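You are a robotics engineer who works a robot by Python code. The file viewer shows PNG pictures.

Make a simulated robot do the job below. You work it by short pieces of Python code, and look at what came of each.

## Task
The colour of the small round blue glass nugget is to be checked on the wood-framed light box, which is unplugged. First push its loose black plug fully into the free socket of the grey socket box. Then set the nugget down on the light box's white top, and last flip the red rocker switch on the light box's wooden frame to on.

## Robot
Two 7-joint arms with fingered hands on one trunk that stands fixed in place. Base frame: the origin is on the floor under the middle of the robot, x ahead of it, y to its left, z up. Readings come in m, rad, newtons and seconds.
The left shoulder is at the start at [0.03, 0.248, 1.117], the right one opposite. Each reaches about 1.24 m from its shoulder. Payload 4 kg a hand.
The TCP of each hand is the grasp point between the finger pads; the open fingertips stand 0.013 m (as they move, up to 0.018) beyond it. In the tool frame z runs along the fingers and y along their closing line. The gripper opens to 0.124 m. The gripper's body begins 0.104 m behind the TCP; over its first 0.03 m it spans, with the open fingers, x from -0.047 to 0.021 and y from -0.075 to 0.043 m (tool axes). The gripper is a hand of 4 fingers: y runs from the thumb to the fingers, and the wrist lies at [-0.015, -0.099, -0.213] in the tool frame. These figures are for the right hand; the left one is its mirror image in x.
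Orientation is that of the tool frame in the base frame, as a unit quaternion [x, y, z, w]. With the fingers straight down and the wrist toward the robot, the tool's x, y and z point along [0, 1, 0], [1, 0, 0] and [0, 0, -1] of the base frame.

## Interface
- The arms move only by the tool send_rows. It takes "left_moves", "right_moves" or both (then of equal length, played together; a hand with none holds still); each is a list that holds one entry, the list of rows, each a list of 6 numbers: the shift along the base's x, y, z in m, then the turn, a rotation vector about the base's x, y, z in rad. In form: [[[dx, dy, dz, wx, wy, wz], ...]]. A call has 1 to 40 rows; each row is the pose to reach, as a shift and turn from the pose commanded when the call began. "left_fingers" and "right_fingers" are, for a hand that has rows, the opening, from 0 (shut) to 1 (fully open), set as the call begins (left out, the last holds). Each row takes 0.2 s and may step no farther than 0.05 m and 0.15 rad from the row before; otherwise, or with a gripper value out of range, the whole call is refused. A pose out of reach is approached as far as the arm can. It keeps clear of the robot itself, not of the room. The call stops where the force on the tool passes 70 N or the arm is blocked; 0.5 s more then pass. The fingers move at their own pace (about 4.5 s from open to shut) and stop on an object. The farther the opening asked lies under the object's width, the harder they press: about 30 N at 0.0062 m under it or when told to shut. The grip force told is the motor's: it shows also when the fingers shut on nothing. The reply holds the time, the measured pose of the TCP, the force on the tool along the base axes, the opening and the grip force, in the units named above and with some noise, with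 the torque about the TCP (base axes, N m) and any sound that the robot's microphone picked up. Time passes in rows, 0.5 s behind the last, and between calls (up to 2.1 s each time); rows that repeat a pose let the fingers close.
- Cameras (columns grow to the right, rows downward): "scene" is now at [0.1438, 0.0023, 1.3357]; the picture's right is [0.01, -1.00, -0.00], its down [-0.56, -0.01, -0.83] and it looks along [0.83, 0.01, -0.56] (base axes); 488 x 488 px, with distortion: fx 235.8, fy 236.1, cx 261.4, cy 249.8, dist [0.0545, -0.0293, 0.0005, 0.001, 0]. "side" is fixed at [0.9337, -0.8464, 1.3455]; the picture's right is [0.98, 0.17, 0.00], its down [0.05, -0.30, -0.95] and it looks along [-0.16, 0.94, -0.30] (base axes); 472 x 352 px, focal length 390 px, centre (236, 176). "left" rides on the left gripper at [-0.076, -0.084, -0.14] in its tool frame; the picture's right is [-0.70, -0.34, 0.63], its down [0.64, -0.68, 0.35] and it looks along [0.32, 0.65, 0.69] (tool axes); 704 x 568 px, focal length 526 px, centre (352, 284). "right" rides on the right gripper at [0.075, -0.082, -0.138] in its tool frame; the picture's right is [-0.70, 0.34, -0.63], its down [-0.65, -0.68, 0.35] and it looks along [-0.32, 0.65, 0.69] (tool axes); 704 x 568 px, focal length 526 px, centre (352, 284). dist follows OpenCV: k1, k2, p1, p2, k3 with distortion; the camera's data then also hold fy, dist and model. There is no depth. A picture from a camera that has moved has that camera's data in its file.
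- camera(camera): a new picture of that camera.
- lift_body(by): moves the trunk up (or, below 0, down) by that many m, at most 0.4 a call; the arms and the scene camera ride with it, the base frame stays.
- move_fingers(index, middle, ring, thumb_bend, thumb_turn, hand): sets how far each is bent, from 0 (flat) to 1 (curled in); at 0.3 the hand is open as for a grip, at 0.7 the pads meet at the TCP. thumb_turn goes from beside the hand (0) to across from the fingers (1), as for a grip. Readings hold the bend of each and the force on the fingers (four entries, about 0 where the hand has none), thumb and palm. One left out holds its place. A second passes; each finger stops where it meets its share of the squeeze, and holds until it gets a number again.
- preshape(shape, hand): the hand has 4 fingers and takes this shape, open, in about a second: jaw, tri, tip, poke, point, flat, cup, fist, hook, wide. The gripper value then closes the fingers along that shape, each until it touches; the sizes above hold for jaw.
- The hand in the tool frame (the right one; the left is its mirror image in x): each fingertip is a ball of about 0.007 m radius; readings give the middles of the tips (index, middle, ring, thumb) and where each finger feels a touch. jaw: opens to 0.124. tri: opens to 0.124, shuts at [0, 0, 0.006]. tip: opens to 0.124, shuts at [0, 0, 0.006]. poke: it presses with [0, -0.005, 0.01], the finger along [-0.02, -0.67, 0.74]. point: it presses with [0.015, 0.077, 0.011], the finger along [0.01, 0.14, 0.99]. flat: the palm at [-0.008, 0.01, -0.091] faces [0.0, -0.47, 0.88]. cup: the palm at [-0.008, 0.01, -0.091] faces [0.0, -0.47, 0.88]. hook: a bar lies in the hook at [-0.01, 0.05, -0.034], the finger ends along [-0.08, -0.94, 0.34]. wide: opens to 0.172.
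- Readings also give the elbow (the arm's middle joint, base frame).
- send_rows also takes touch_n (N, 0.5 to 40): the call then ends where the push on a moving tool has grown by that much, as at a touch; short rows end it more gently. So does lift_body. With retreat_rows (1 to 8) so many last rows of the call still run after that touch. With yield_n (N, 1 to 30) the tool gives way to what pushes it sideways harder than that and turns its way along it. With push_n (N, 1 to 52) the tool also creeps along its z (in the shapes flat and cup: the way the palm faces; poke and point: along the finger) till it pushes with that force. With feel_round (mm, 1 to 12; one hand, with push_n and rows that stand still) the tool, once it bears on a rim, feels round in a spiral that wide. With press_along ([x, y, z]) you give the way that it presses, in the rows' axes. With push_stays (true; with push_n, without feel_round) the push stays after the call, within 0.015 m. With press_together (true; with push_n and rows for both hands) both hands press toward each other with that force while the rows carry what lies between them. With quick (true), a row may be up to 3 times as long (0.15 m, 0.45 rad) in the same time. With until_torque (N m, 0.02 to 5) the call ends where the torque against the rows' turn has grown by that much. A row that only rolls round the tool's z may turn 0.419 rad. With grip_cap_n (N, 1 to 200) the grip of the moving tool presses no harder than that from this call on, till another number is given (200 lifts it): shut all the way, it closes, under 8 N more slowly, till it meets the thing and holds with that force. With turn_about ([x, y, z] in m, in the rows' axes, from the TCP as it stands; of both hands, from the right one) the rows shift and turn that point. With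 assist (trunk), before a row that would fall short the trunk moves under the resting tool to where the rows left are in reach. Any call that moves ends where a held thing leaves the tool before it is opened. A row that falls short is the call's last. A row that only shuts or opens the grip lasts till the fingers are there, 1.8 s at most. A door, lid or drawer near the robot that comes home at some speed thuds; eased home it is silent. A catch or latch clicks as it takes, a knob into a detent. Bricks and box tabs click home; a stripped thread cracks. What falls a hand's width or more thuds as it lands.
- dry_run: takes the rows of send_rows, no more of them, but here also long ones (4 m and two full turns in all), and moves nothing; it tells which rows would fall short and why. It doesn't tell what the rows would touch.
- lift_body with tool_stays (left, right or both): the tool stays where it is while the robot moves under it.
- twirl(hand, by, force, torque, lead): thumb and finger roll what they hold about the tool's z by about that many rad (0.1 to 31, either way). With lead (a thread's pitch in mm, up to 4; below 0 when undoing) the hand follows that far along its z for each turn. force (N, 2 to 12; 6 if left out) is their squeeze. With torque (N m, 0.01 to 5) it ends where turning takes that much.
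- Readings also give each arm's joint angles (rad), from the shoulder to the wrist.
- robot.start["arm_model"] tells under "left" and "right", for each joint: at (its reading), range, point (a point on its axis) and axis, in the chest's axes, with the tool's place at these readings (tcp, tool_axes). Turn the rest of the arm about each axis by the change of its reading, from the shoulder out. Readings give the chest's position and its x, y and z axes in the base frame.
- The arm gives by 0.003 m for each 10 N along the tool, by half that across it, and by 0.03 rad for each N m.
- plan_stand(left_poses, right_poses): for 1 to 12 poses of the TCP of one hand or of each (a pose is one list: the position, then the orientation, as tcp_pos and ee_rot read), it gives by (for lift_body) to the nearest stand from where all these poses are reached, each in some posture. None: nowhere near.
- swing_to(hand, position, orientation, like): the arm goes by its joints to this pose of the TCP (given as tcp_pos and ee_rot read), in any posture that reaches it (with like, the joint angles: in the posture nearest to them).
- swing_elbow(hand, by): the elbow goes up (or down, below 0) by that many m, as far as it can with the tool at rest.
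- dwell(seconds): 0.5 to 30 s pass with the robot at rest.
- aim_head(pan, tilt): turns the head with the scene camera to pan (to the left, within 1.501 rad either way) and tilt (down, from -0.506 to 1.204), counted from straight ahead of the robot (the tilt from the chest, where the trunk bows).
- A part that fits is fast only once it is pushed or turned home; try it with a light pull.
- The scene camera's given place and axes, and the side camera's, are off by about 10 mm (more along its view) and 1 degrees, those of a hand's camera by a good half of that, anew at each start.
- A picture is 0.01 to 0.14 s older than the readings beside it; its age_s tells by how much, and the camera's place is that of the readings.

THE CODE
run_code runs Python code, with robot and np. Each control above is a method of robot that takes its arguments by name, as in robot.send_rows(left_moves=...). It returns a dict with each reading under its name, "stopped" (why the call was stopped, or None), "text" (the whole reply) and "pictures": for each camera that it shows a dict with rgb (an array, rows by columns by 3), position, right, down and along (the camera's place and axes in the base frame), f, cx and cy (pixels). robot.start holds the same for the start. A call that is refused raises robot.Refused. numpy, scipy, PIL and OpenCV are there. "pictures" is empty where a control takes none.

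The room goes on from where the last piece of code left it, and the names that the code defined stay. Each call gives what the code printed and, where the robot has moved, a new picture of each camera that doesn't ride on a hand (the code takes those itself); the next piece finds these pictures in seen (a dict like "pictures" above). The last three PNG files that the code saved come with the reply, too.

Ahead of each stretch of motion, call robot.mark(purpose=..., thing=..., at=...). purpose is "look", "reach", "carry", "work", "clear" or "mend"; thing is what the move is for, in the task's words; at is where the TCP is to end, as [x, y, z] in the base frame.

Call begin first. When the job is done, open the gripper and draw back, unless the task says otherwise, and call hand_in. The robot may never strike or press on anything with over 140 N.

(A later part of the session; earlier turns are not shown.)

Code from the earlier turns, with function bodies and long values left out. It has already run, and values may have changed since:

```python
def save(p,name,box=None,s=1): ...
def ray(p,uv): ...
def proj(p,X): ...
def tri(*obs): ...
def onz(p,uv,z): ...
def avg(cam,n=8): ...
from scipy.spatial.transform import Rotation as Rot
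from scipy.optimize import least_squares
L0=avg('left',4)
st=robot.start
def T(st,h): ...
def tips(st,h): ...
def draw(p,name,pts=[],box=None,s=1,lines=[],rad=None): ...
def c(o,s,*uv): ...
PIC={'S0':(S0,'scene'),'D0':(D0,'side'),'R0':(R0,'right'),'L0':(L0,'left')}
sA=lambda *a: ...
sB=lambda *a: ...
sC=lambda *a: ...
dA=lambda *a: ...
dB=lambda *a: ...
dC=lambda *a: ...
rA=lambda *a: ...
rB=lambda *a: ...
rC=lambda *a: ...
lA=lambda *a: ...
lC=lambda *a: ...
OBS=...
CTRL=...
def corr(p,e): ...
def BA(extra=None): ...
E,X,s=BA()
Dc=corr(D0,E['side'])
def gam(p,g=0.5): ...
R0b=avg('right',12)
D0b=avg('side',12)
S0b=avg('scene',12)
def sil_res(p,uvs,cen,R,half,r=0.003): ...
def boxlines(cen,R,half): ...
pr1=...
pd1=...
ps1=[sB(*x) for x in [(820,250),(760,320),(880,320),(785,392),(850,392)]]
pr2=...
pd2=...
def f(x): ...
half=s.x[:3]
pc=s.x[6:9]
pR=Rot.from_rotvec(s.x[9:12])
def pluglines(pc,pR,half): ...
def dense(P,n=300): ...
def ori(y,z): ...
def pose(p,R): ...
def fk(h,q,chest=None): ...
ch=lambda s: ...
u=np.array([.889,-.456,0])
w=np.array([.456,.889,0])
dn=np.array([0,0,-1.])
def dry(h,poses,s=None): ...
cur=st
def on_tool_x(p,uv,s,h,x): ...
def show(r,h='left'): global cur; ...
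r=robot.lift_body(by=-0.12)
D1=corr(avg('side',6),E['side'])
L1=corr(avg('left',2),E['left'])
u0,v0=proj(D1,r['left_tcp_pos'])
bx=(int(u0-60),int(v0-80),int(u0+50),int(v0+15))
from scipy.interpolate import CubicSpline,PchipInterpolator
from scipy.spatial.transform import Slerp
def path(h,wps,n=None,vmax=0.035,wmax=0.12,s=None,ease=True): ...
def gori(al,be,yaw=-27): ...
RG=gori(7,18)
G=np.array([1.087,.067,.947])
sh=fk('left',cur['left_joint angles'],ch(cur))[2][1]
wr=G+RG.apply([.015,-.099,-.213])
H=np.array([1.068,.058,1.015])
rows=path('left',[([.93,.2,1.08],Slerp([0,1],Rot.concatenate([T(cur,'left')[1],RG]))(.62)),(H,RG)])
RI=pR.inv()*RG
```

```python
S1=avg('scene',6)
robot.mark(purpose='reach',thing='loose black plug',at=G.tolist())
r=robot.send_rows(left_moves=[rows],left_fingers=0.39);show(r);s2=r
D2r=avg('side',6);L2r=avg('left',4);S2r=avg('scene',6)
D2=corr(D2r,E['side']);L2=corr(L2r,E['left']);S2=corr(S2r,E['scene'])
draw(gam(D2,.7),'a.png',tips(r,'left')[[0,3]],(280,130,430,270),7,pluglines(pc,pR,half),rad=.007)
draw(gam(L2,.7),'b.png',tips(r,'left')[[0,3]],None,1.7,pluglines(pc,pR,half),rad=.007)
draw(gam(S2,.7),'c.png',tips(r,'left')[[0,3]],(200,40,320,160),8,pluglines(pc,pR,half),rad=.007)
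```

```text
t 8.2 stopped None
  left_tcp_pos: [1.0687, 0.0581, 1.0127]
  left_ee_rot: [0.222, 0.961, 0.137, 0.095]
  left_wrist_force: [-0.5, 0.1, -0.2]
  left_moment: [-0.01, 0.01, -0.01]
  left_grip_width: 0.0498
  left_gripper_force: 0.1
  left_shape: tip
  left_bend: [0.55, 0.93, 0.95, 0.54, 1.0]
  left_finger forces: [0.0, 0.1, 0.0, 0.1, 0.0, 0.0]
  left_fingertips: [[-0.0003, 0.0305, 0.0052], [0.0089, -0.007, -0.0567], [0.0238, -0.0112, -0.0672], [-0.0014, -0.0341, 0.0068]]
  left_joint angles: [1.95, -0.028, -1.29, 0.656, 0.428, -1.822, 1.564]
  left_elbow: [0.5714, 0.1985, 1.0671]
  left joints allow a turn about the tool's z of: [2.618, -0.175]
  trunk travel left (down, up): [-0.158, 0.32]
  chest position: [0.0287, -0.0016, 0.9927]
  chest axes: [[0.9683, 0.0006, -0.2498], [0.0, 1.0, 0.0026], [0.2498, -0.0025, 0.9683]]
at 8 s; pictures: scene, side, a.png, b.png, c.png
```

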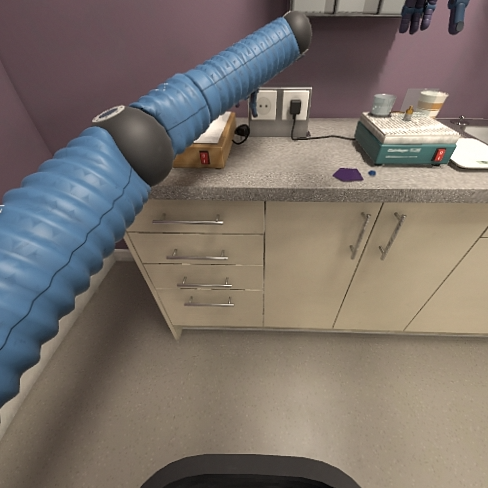

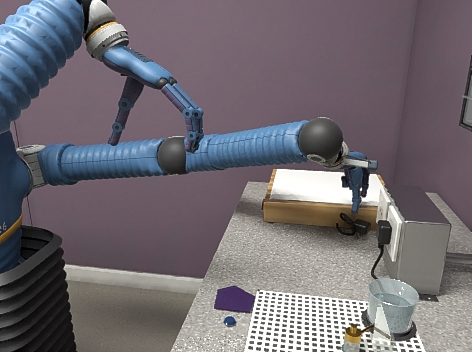

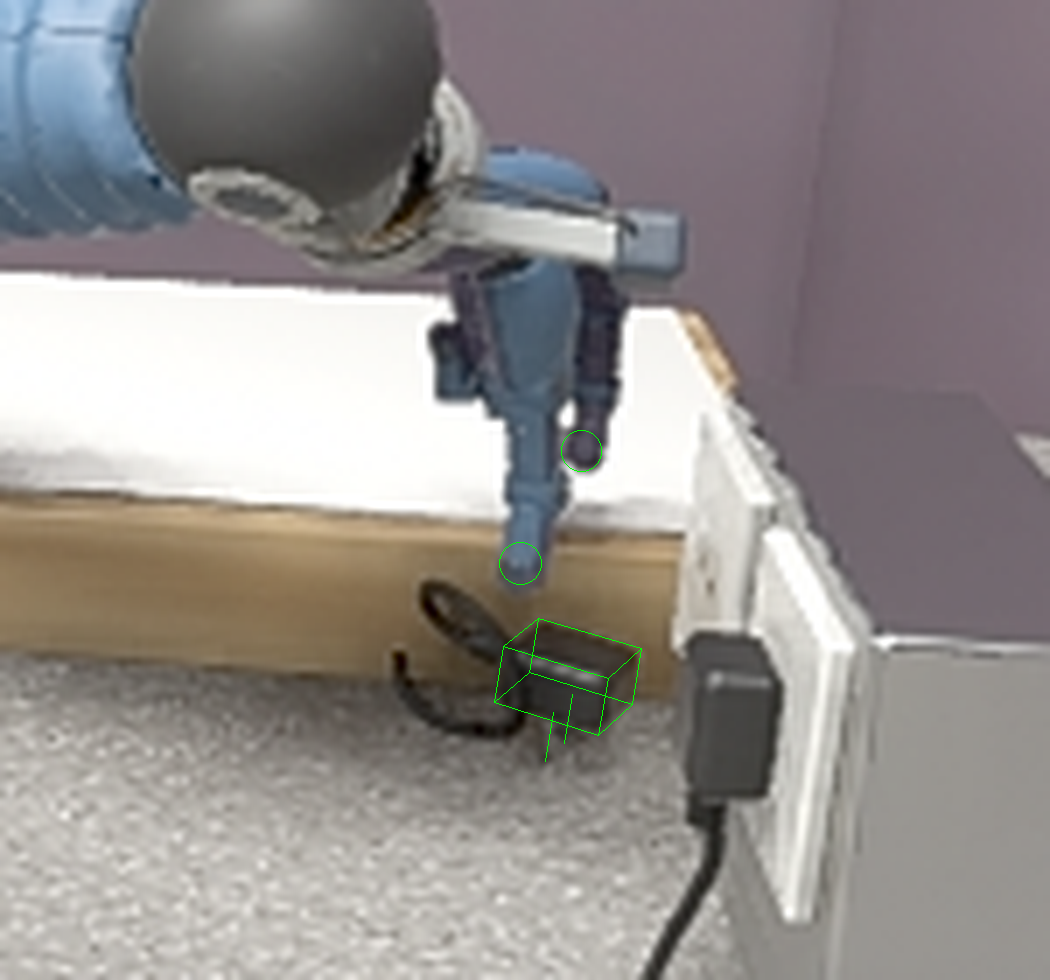

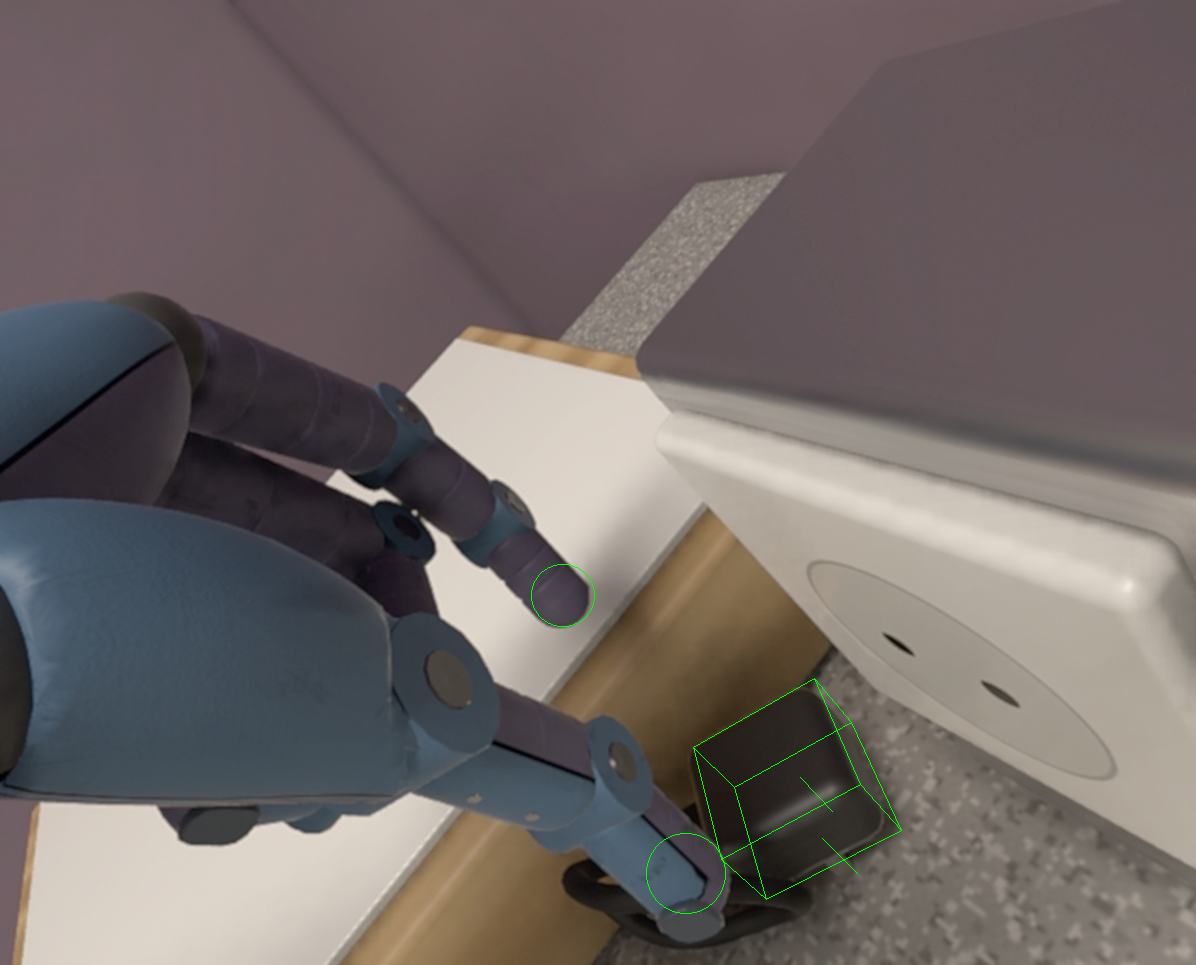

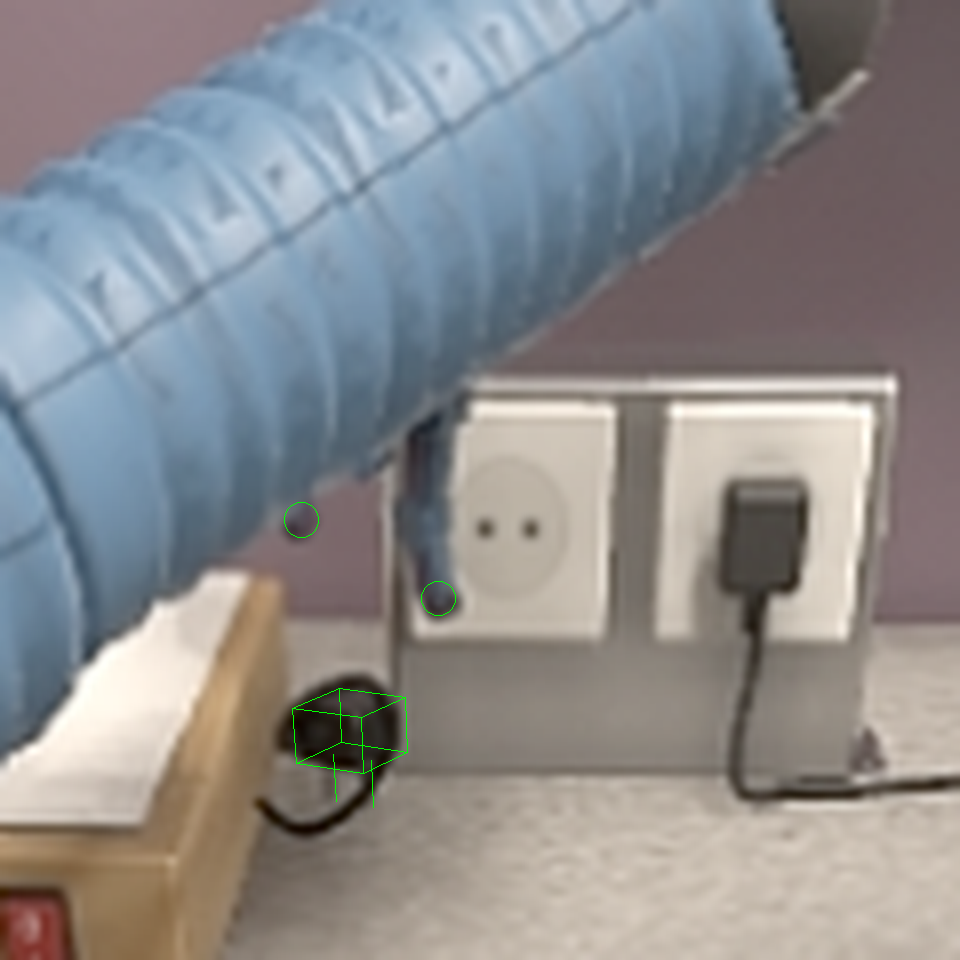

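```python
PIC.update({'L2':(L2r,'left'),'S2':(S2r,'scene'),'D2':(D2r,'side')})
l2=lambda *a:c((0,0),1.7,*a); s2c=lambda *a:c((200,40),8,*a); d2=lambda *a:c((280,130),7,*a)
OBS['holeL'].update(L2=l2(898,644),S2=s2c(486,528));OBS['holeR'].update(L2=l2(1000,694),S2=s2c(531,529))
OBS['wBL']['L2']=l2(459,338);OBS['cBL']['L2']=l2(695,183)
t2=tips(s2,'left')
CTRL+=[('L2',t2[0],l2(560,597)),('L2',t2[3],l2(688,876)),('S2',t2[0],s2c(302,523)),('S2',t2[3],s2c(441,600)),('D2',t2[0],d2(585,451)),('D2',t2[3],d2(522,565))]
E,X,s=BA();print(np.sqrt(np.mean(s.fun**2)),np.abs(s.fun).max())
for k in E: print(k,E[k])
for k in ('holeL','holeR','nug','ftFR','wFR','cFL','sbBL','sbBR','wBL','wFL'): print(k,X[k])
D2=corr(D2r,E['side']);L2=corr(L2r,E['left']);S2=corr(S2r,E['scene'])
Sc=corr(S0b,E['scene']);Dc=corr(D0b,E['side']);Rc=corr(R0b,E['right'])
for n,uv,x in [('PIP',(405,411),-.013),('DIP',(512,500),-.0095),('t1',(449,678),-.011),('t2',(622,761),-.010)]:
    print(n,on_tool_x(L2,l2(*uv),s2,'left',x))
print('white edge',[onz(L2,l2(*q),X['wBL'][2]) for q in[(700,507),(548,695),(330,955)]])
save(gam(L2,.5),'a.png',(310,370,560,568),5)
```

```text
0.5705276226642448 2.0651893380766495
scene [ 0.0081 -0.0101 -0.0133 -0.0037  0.0002 -0.0135]
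side [ 0.0003 -0.003   0.0043 -0.002  -0.0026 -0.0045]
right [-0.0019  0.002  -0.0142  0.0017  0.0114  0.001 ]
left [ 0.0076 -0.0039  0.0011  0.0021  0.005  -0.0015]
holeL [1.1092 0.0118 1.0093]
holeR [ 1.1093 -0.0072  1.009 ]
nug [ 0.8264 -0.2975  0.9114]
ftFR [0.8387 0.1041 0.9759]
wFR [0.8528 0.1192 0.9776]
cFL [0.7468 0.4494 0.9101]
sbBL [1.1213 0.053  0.9107]
sbBR [ 1.1211 -0.1538  0.9116]
wBL [1.1637 0.3918 0.9791]
wFL [0.8514 0.3903 0.9788]
PIP [-0.013   0.0506 -0.0447]
DIP [-0.0095  0.0435 -0.0144]
t1 [-0.011  -0.0125 -0.051 ]
t2 [-0.01   -0.0198 -0.0135]
white edge [array([1.1281, 0.1186, 0.9791]), array([1.0611, 0.1186, 0.9791]), array([0.9749, 0.1211, 0.9791])]
at 8 s; pictures: a.png
```

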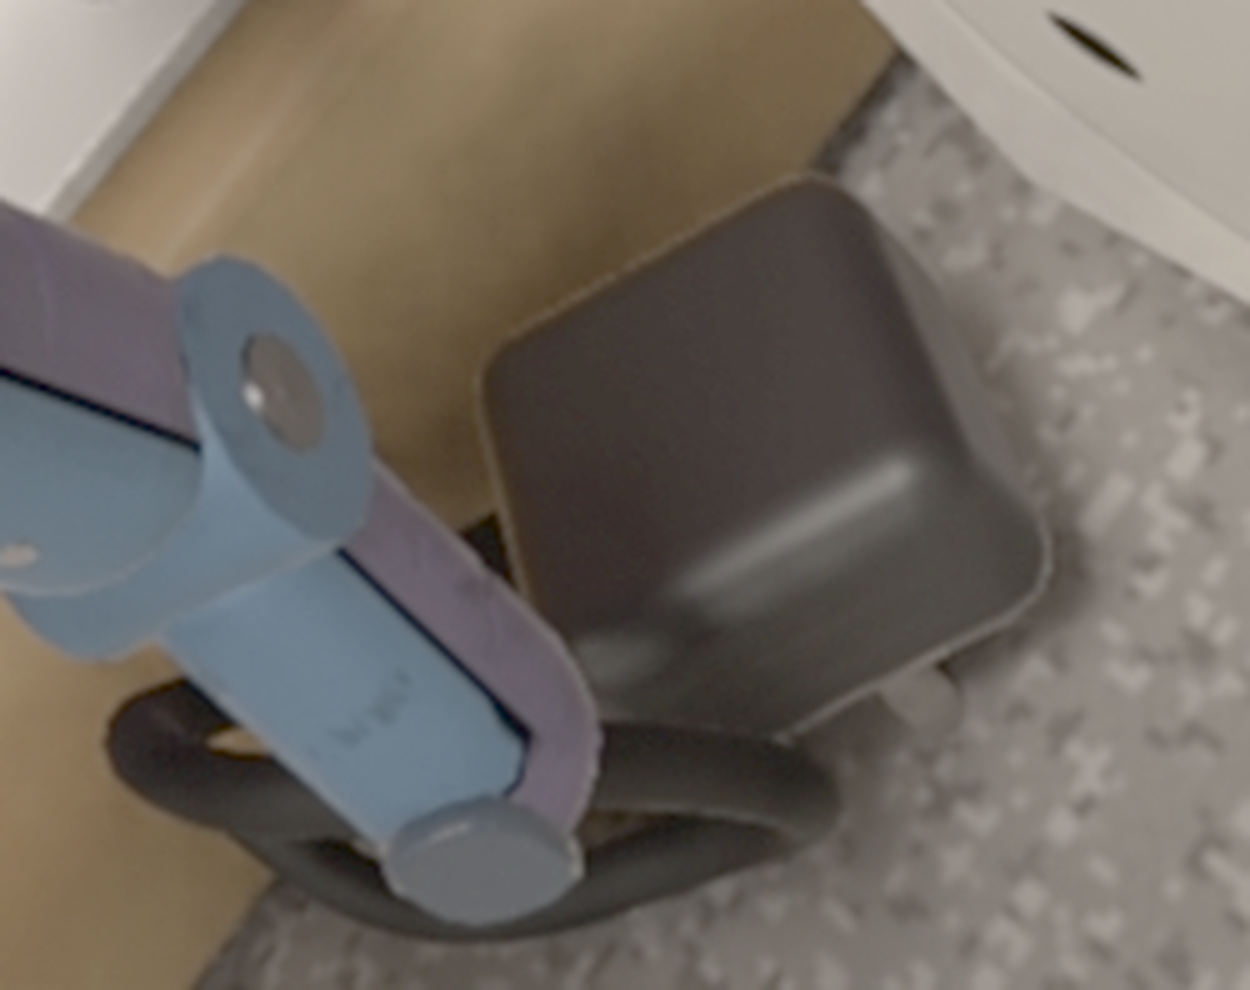

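```python
def totool(Y,s,h='left'):
    t,R=T(s,h);return R.inv().apply(np.array(Y)-t)
for n,a,b in [('t2',(592,785),(533,500)),('t1',(420,710),(533,405))]:
    Y,e=tri((L2,l2(*a)),(D2,d2(*b)));print(n,totool(Y,s2),e)
Y,e=tri((L2,l2(592,785)),(D2,d2(533,500)),(S2,s2c(425,525)));print(totool(Y,s2),e)
pl2=[c((310,370),5,*x) for x in [(810,175),(700,232),(600,287),(510,338),(482,390),(497,490),(520,590),(800,735),(900,678),(1000,620),(1047,555),(1020,470),(960,350),(900,245),(860,198)]]
def f(x):
    I=Rot.identity();h=x[:3];rr=x[12]
    R2=Rot.from_rotvec(x[9:12])
    return sil_res(Rc,pr1,x[3:6],I,h,rr)+sil_res(Dc,pd1,x[3:6],I,h,rr)+sil_res(Sc,ps1,x[3:6],I,h,rr)+sil_res(Rc,pr2,x[6:9],R2,h,rr)+sil_res(Dc,pd2,x[6:9],R2,h,rr)+list(.5*np.array(sil_res(L2,pl2,x[6:9],R2,h,rr)))
s=least_squares(f,np.r_[half,1.1,-.103,1.008,pc,pR.as_rotvec(),.004],x_scale=[.01]*9+[1]*3+[.01])
print(s.x,np.sqrt(np.mean(s.fun**2)))
half=s.x[:3];pc=s.x[6:9];pR=Rot.from_rotvec(s.x[9:12]);prad=s.x[12];pc_other=s.x[3:6];print(pR.as_matrix())
draw(gam(L2,.5),'a.png',[],(310,370,560,568),5,pluglines(pc,pR,half))
print('wall bottom',onz(L2,c((310,370),5,860,95),.917),onz(L2,c((310,370),5,230,930),.917))
print('cable',[tri((L2,c((310,370),5,*a)),(Rc,c((0,0),12,*b))) for a,b in [((810,800),(720,575)),((650,762),(755,490))]])
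```

```text
t2 [-0.0002 -0.0177 -0.009 ] [0.0004, 0.0004]
t1 [-0.0013 -0.0104 -0.0445] [0.0026, 0.0026]
[-0.0033 -0.0215 -0.014 ] [0.0011, 0.002, 0.0011]
[ 0.0112  0.0174  0.0191  1.098  -0.1021  1.0083  1.0815  0.0696  0.9406  0.3627  1.5803 -0.3966  0.0041] 0.3819777782885295
[[-0.0464  0.4624  0.8855]
 [-0.0105  0.8862 -0.4633]
 [-0.9989 -0.0308 -0.0363]]
wall bottom [1.1194 0.1063 0.917 ] [1.0164 0.1061 0.917 ]
cable [(array([1.0646, 0.0519, 0.9343]), [0.0004, 0.0004]), (array([1.0595, 0.0502, 0.9531]), [0.0006, 0.0006])]
at 8 s; pictures: a.png
```

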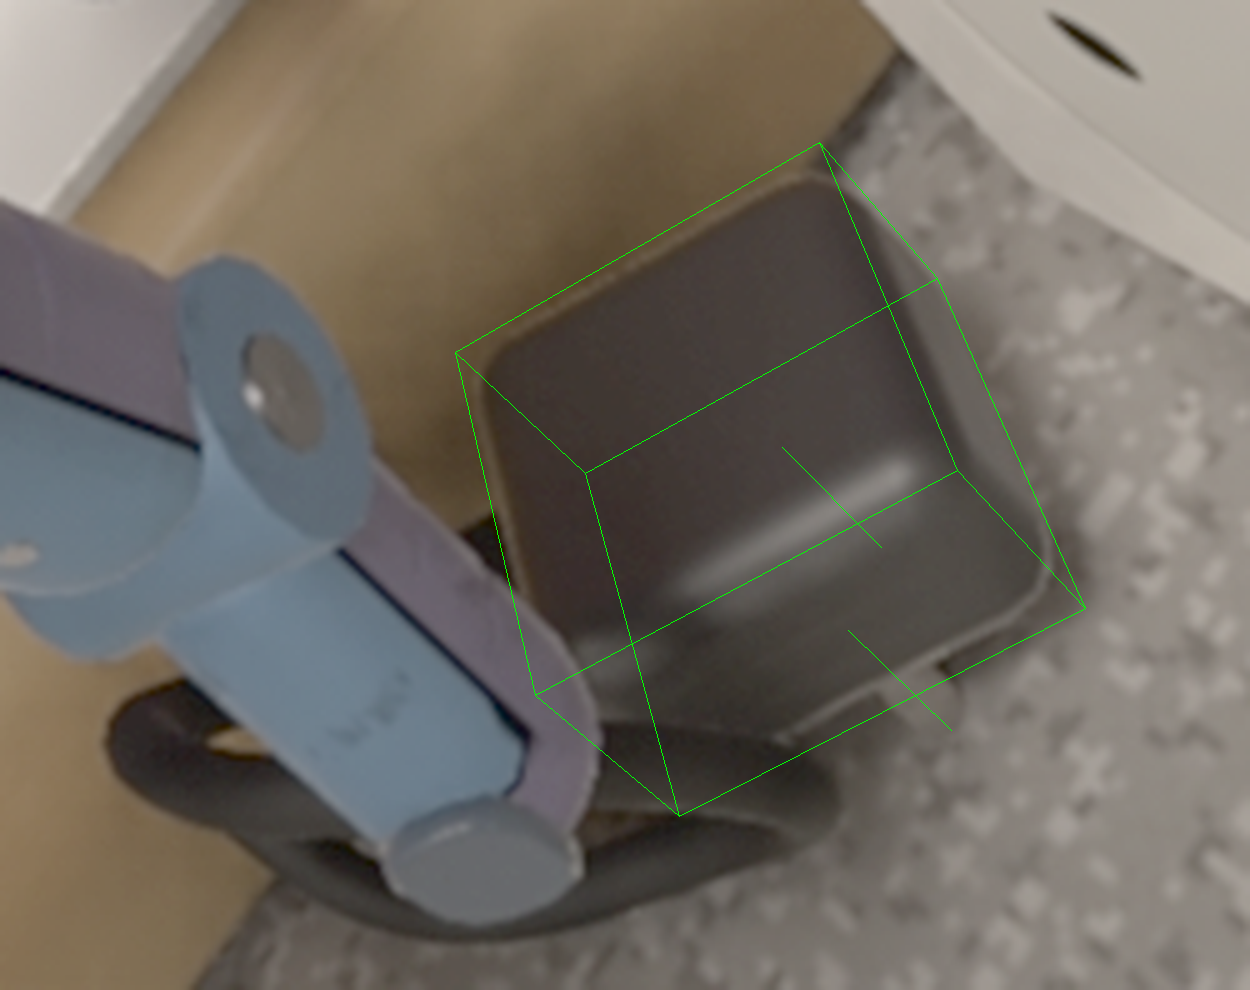

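```python
robot.mark(purpose='reach',thing='loose black plug',at=[1.072,0.04,0.944])
r=robot.move_fingers(index=0.35,thumb_bend=0.75,hand='left');show(r);s3=r
def look(r,n=4,dbox=(280,130,430,270),sbox=(200,40,320,160),lines=None,lbox=None,ls=1.7):
    global D,L,S,Dr,Lr,Sr
    Dr=avg('side',n);Lr=avg('left',max(2,n//2));Sr=avg('scene',n)
    D=corr(Dr,E['side']);L=corr(Lr,E['left']);S=corr(Sr,E['scene'])
    lines=pluglines(pc,pR,half) if lines is None else lines
    draw(gam(D,.7),'a.png',tips(r,'left')[[0,3]],dbox,7,lines,rad=.007)
    draw(gam(L,.6),'b.png',tips(r,'left')[[0,3]],lbox,ls,lines,rad=.007)
    draw(gam(S,.7),'c.png',tips(r,'left')[[0,3]],sbox,7,lines,rad=.007)
look(r)
```

```text
t 9.1 stopped None
  left_tcp_pos: [1.0689, 0.0578, 1.0126]
  left_ee_rot: [0.222, 0.961, 0.137, 0.095]
  left_wrist_force: [0.4, -0.2, 0.3]
  left_mean force: [-0.25, 0.33, 0.08]
  left_moment: [0.01, 0.0, -0.04]
  left_grip_width: 0.0424
  left_gripper_force: 0.0
  left_shape: fingers
  left_bend: [0.35, 0.93, 0.95, 0.75, 1.0]
  left_finger forces: [0.1, 0.0, 0.0, 0.1, 0.0, 0.0]
  left_fingertips: [[-0.0083, 0.061, 0.0048], [0.0091, -0.0081, -0.0563], [0.0238, -0.0112, -0.0672], [-0.005, 0.0032, 0.0061]]
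  left_joint angles: [1.95, -0.028, -1.29, 0.654, 0.428, -1.82, 1.564]
  left_elbow: [0.5725, 0.198, 1.0664]
  trunk travel left (down, up): [-0.158, 0.32]
  chest position: [0.0288, -0.0018, 0.9926]
  chest axes: [[0.9683, 0.0007, -0.2499], [0.0, 1.0, 0.0028], [0.2499, -0.0027, 0.9683]]
at 9 s; pictures: scene, side, a.png, b.png, c.png
```

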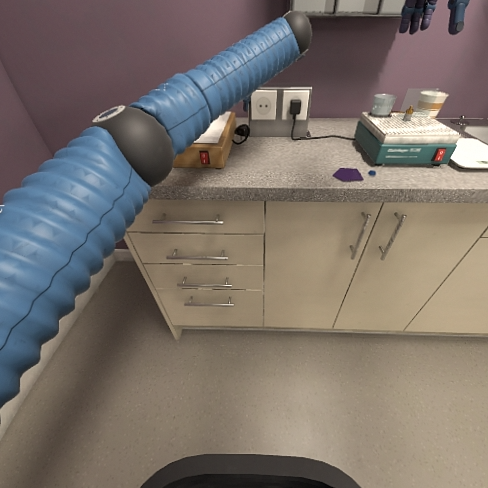

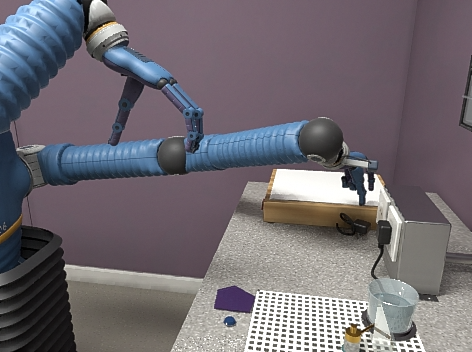

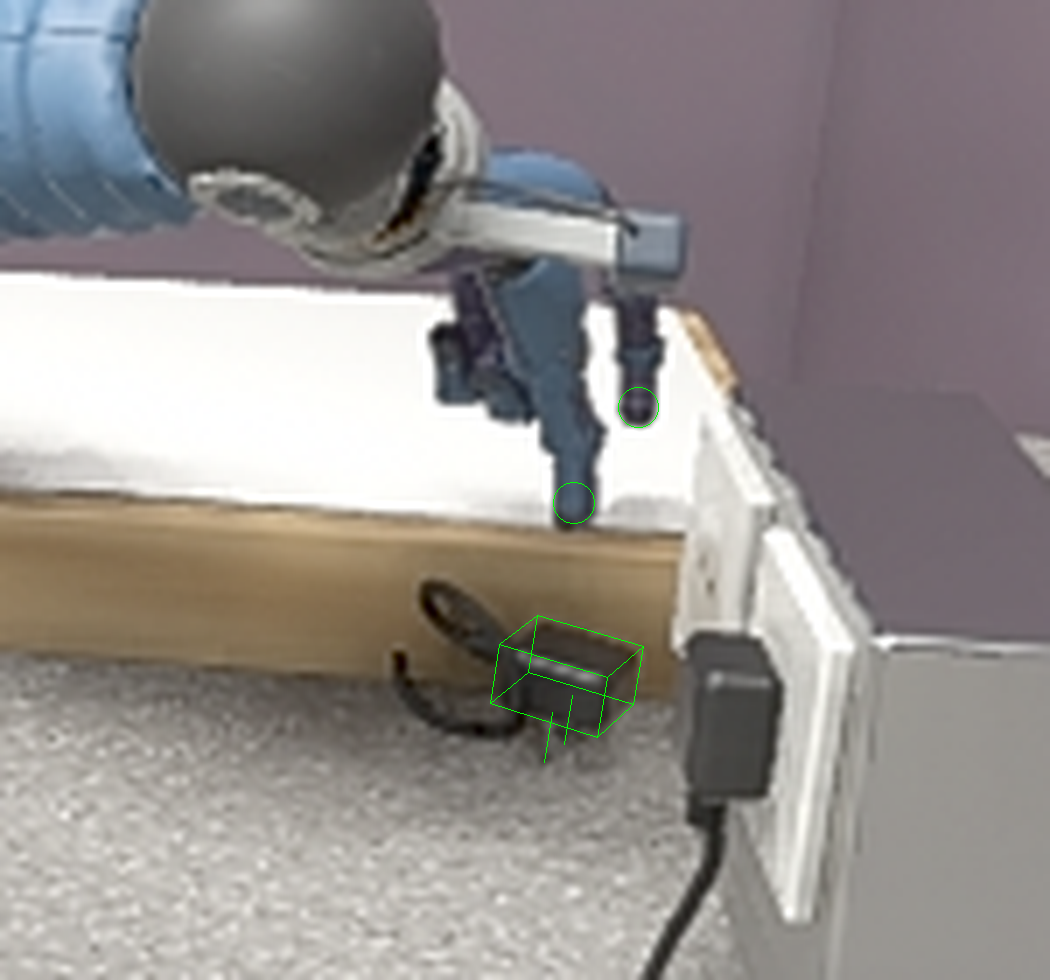

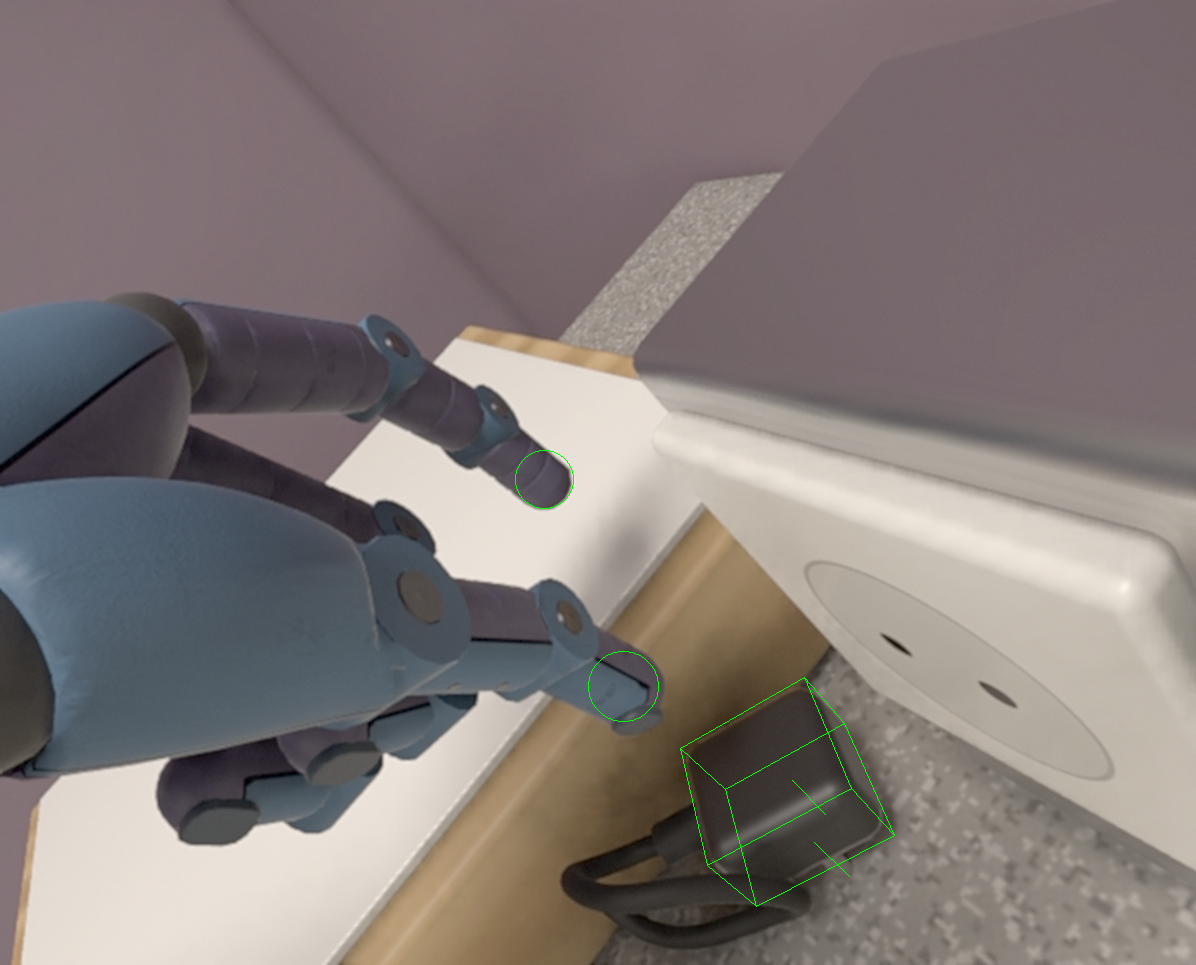

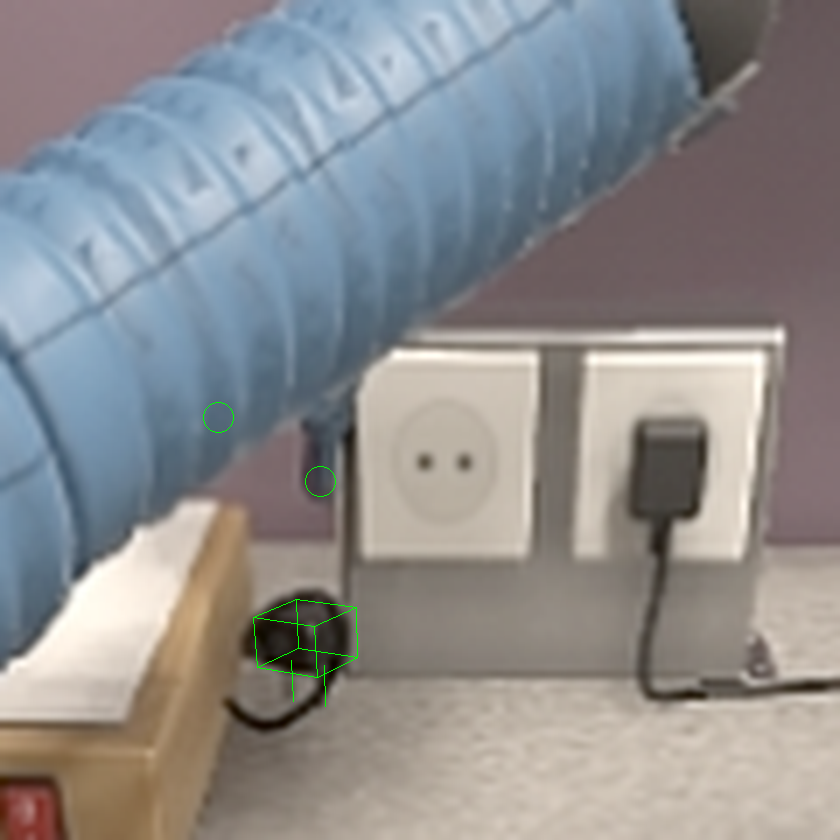

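```python
J={}
for n,uv,x,xc in [('PIP',(396,343),-.0175,-.009),('DIP',(497,407),-.0165,-.0085),('t1',(420,597),-.017,-.006),('t2',(568,617),-.0145,-.0055)]:
    J[n]=on_tool_x(L,l2(*uv),s3,'left',x);J[n][0]=xc;print(n,J[n])
J['itip']=np.array([-.0083,.061,.0048]);J['ttip']=np.array([-.005,.0032,.0061])
J['cam']=totool(L['position'],s3);J['wrist']=np.array([.015,-.099,-.213]);J['mPIP']=np.array([.009,.039,-.037]);J['rPIP']=np.array([.025,.037,-.046]);J['MCP']=np.array([-.009,.036,-.097])
sh=fk('left',cur['left_joint angles'],ch(cur))[2][1]
RG=gori(8,8,-25.5)
uu=pR.apply([0,0,1]);ww=pR.apply([0,1,0]);aa=pR.apply([1,0,0])
G=pc+uu*.0045+ww*.0280-aa*.0035-RG.apply(J['itip'])
print('G',G)
for n in J:
    Y=G+RG.apply(J[n]);print(n,Y,'plug frame',pR.inv().apply(Y-pc))
A=G+np.array([0,-.001,.032])
for Y in(G,A):print(np.linalg.norm(Y+RG.apply(J['wrist'])-sh))
rows=path('left',[(A,RG)],vmax=.012,wmax=.04);print(len(rows))
print(dry('left',[(A,RG),(G,RG)])['text'])
```

```text
PIP [-0.009   0.0665 -0.0467]
DIP [-0.0085  0.066  -0.0171]
t1 [-0.006  -0.0048 -0.0594]
t2 [-0.0055  0.0059 -0.0197]
G [1.0654 0.0405 0.9382]
PIP [1.092  0.0936 0.9944] plug frame [-0.0545  0.0244 -0.0038]
DIP [1.0968 0.0953 0.9653] plug frame [-0.0256  0.0291  0.0007]
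t1 [1.0578 0.0297 0.9966] plug frame [-0.0544 -0.0481 -0.0045]
t2 [1.0691 0.0422 0.9591] plug frame [-0.0176 -0.0306  0.001 ]
itip [1.0986 0.0923 0.9431] plug frame [-0.0035  0.028   0.0045]
ttip [1.0723 0.0417 0.9334] plug frame [ 0.0079 -0.0288  0.005 ]
cam [ 1.081  -0.0807  1.0722] plug frame [-0.1299 -0.1374  0.0644]
wrist [ 0.9722 -0.0565  1.1314] plug frame [-0.1842 -0.1681 -0.0453]
mPIP [1.0665 0.0771 0.9786] plug frame [-0.0374 -0.0015 -0.0182]
rPIP [1.0497 0.0815 0.9849] plug frame [-0.0429 -0.0055 -0.0353]
MCP [1.0703 0.0627 1.0396] plug frame [-0.0982 -0.0143 -0.0104]
0.9699665973230002
0.9755694976130559
6
every row is in reach
left fingertips at the last pose, as now bent (base frame): [[1.098, 0.092, 0.943], [1.044, 0.033, 0.991], [1.027, 0.036, 0.999], [1.073, 0.042, 0.933]]
at 9 s; pictures: scene, side
```

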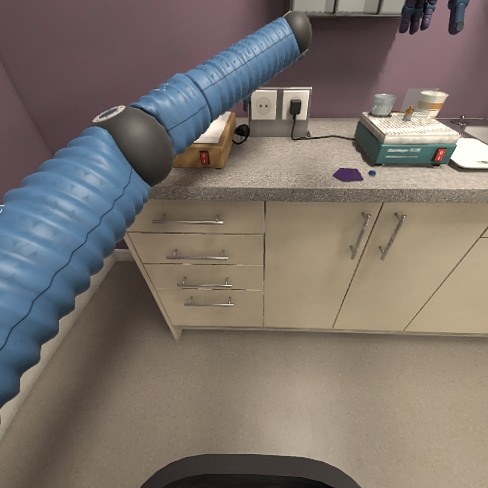

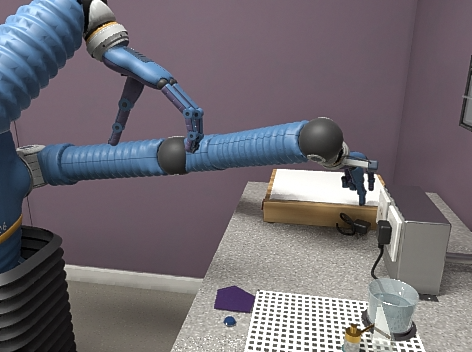

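```python
RG=gori(7,6,-25.5)
G=pc+uu*.0045+ww*.0275-aa*.004-RG.apply(J['itip'])
A=G+np.array([0,-.0005,.028])
robot.mark(purpose='reach',thing='loose black plug',at=G.tolist())
r=robot.send_rows(left_moves=[path('left',[(A,RG)],vmax=.012,wmax=.05)]);show(r);print(A,G)
print((T(r,'left')[1]*RG.inv()).as_rotvec())
look(r)
```

```text
t 10.7 stopped None
  left_tcp_pos: [1.0658, 0.0374, 0.9679]
  left_ee_rot: [0.217, 0.973, 0.036, 0.071]
  left_wrist_force: [0.0, -0.3, 0.6]
  left_moment: [0.0, 0.02, -0.01]
  left_grip_width: 0.0424
  left_gripper_force: 0.0
  left_shape: fingers
  left_bend: [0.35, 0.93, 0.95, 0.75, 1.0]
  left_finger forces: [0.1, 0.1, 0.1, 0.0, 0.1, 0.2]
  left_fingertips: [[-0.0083, 0.061, 0.0048], [0.0091, -0.0081, -0.0563], [0.0247, -0.0094, -0.0672], [-0.005, 0.0032, 0.0061]]
  left_joint angles: [1.969, -0.021, -1.396, 0.616, 0.74, -1.775, 1.649]
  left_elbow: [0.5746, 0.2033, 1.07]
  left joints allow a turn about the tool's z of: [2.618, -0.175]
  trunk travel left (down, up): [-0.158, 0.32]
  chest position: [0.0287, -0.0016, 0.9927]
  chest axes: [[0.9683, 0.0006, -0.2498], [0.0, 1.0, 0.0026], [0.2498, -0.0025, 0.9683]]
[1.0648 0.0396 0.969 ] [1.0648 0.0401 0.941 ]
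[-0.0029  0.0007 -0.0004]
at 11 s; pictures: scene, side, a.png, b.png, c.png
```

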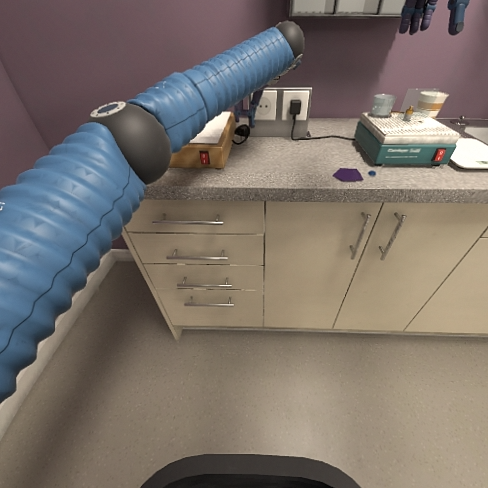

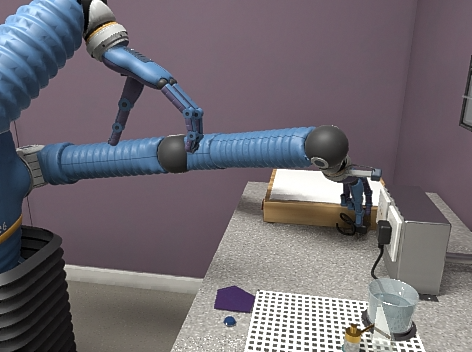

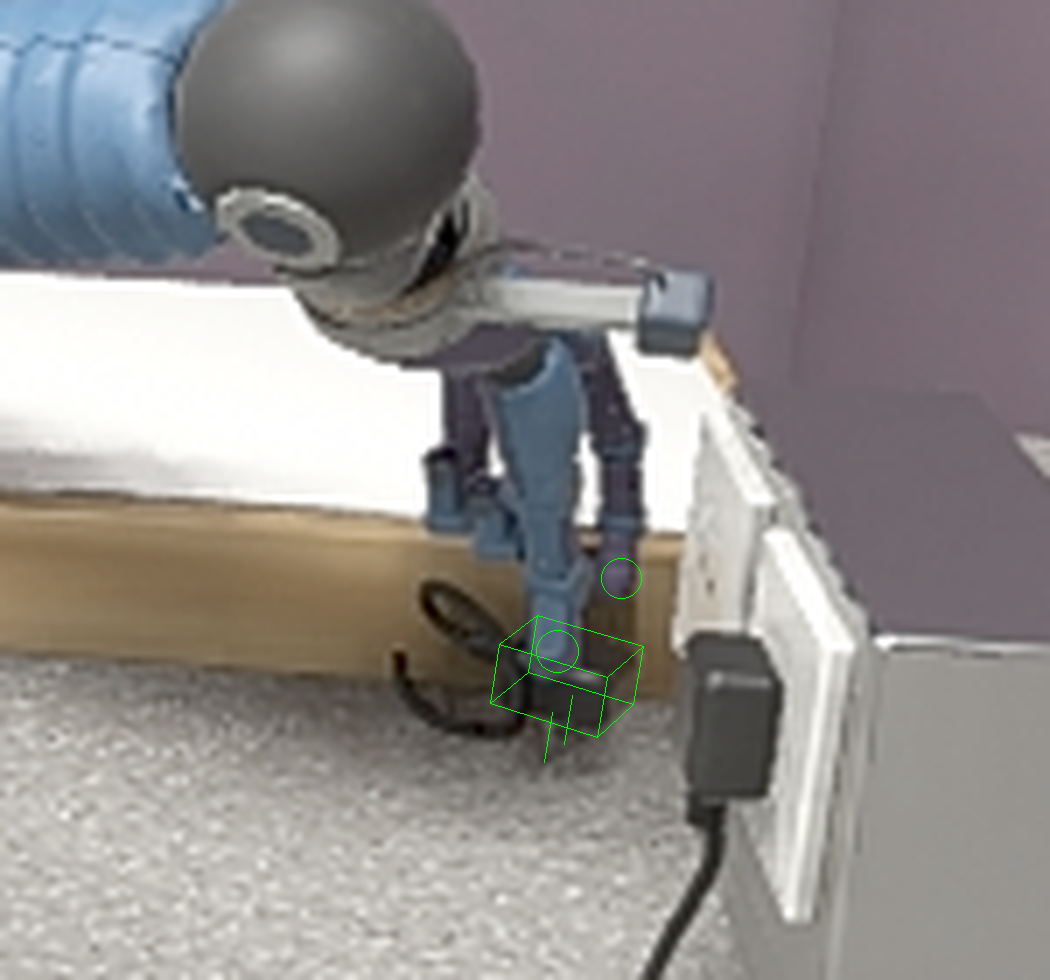

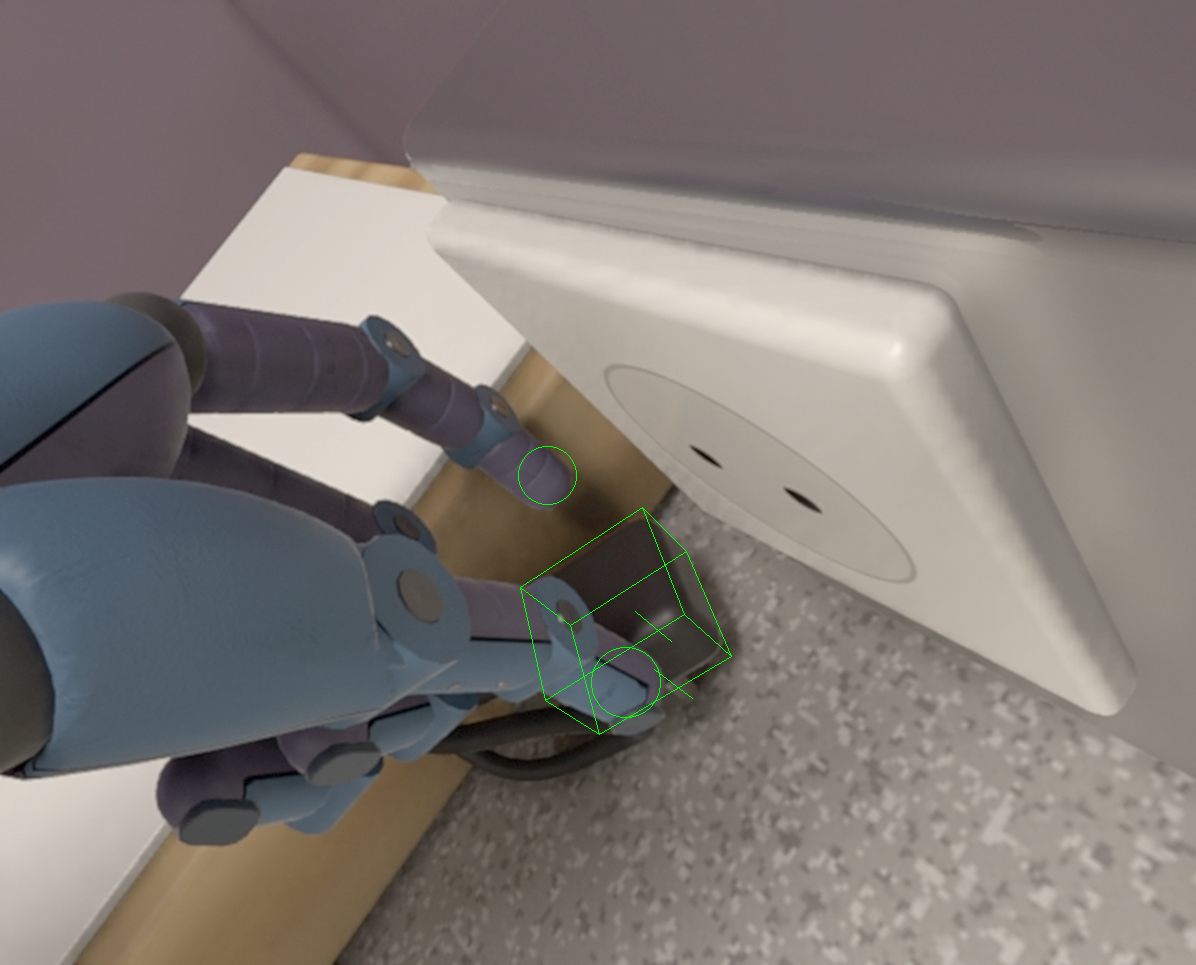

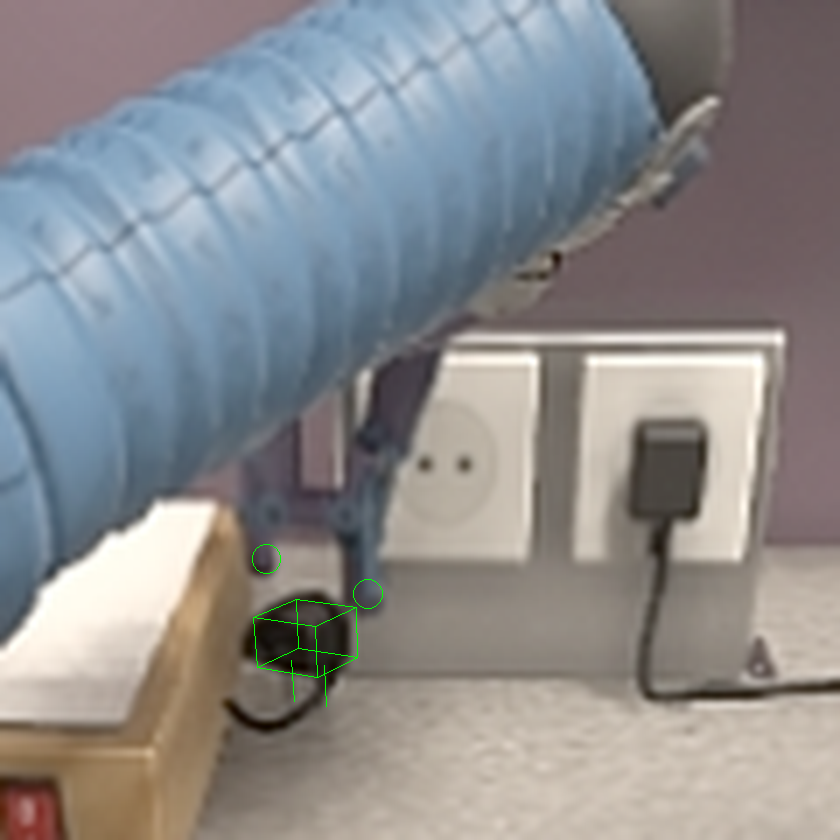

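```python
s4=cur;L4r=Lr
def camR(p):
    M=np.array([p['right'],p['down'],p['along']]).T;return Rot.from_matrix(M)
smp=[(st,L0),(s2,L2r),(s4,L4r)]
for i in range(3):
    q=robot.camera(camera='left');smp.append((q,q['pictures']['left']))
for s_,p in smp:
    t,R=T(s_,'left');print(t,p['position'],R.inv().apply(p['position']-t),(R.inv()*camR(p)).as_rotvec())
```

```text
[0.7493 0.4357 1.2437] [0.6659 0.3589 1.384 ] [-0.0772 -0.0834 -0.1401] [-0.7284 -0.7573 -2.3483]
[1.0687 0.0581 1.0127] [ 1.0682 -0.0815  1.129 ] [-0.0769 -0.0853 -0.1408] [-0.7285 -0.7623 -2.3472]
[1.0658 0.0374 0.9679] [ 1.0767 -0.0781  1.1075] [-0.0762 -0.0857 -0.1407] [-0.7312 -0.7631 -2.3491]
Traceback (most recent call last):
  File "code20", line 9, in <module>
    t,R=T(s_,'left');print(t,p['position'],R.inv().apply(p['position']-t),(R.inv()*camR(p)).as_rotvec())
        ~^^^^^^^^^^^
  File "code4", line 7, in T
    def T(st,h): return np.array(st[h+'_tcp_pos']),Rot.from_quat(st[h+'_ee_rot'])
                                 ~~^^^^^^^^^^^^^^
KeyError: 'left_tcp_pos'
at 11 s; pictures: none, as the robot has not moved
```

```python
print(J['cam'])
for s_,p in smp[3:]: print(p['position'],camR(p).as_rotvec())
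q=robot.dry_run(left_moves=[[[0,0,0,0,0,0]]]);print(q.keys());print(q['text'])
print(tips(s4,'left'))
```

```text
[-0.0843 -0.0845 -0.1366]
[ 1.0767 -0.0781  1.1075] [-2.0373  1.0983  0.3852]
[ 1.0767 -0.0781  1.1075] [-2.0373  1.0983  0.3852]
[ 1.0767 -0.0781  1.1075] [-2.0373  1.0983  0.3852]
dict_keys(['stopped', 'text', 'every row is in reach', 'left fingertips at the last pose, as now bent (base frame)', 'pictures'])
every row is in reach
left fingertips at the last pose, as now bent (base frame): [[1.098, 0.091, 0.971], [1.045, 0.033, 1.022], [1.028, 0.037, 1.031], [1.072, 0.041, 0.964]]
[[1.0994 0.0891 0.9703]
 [1.0456 0.0318 1.0216]
 [1.0294 0.0368 1.0303]
 [1.0726 0.0384 0.9628]]
at 11 s; pictures: scene, side
```

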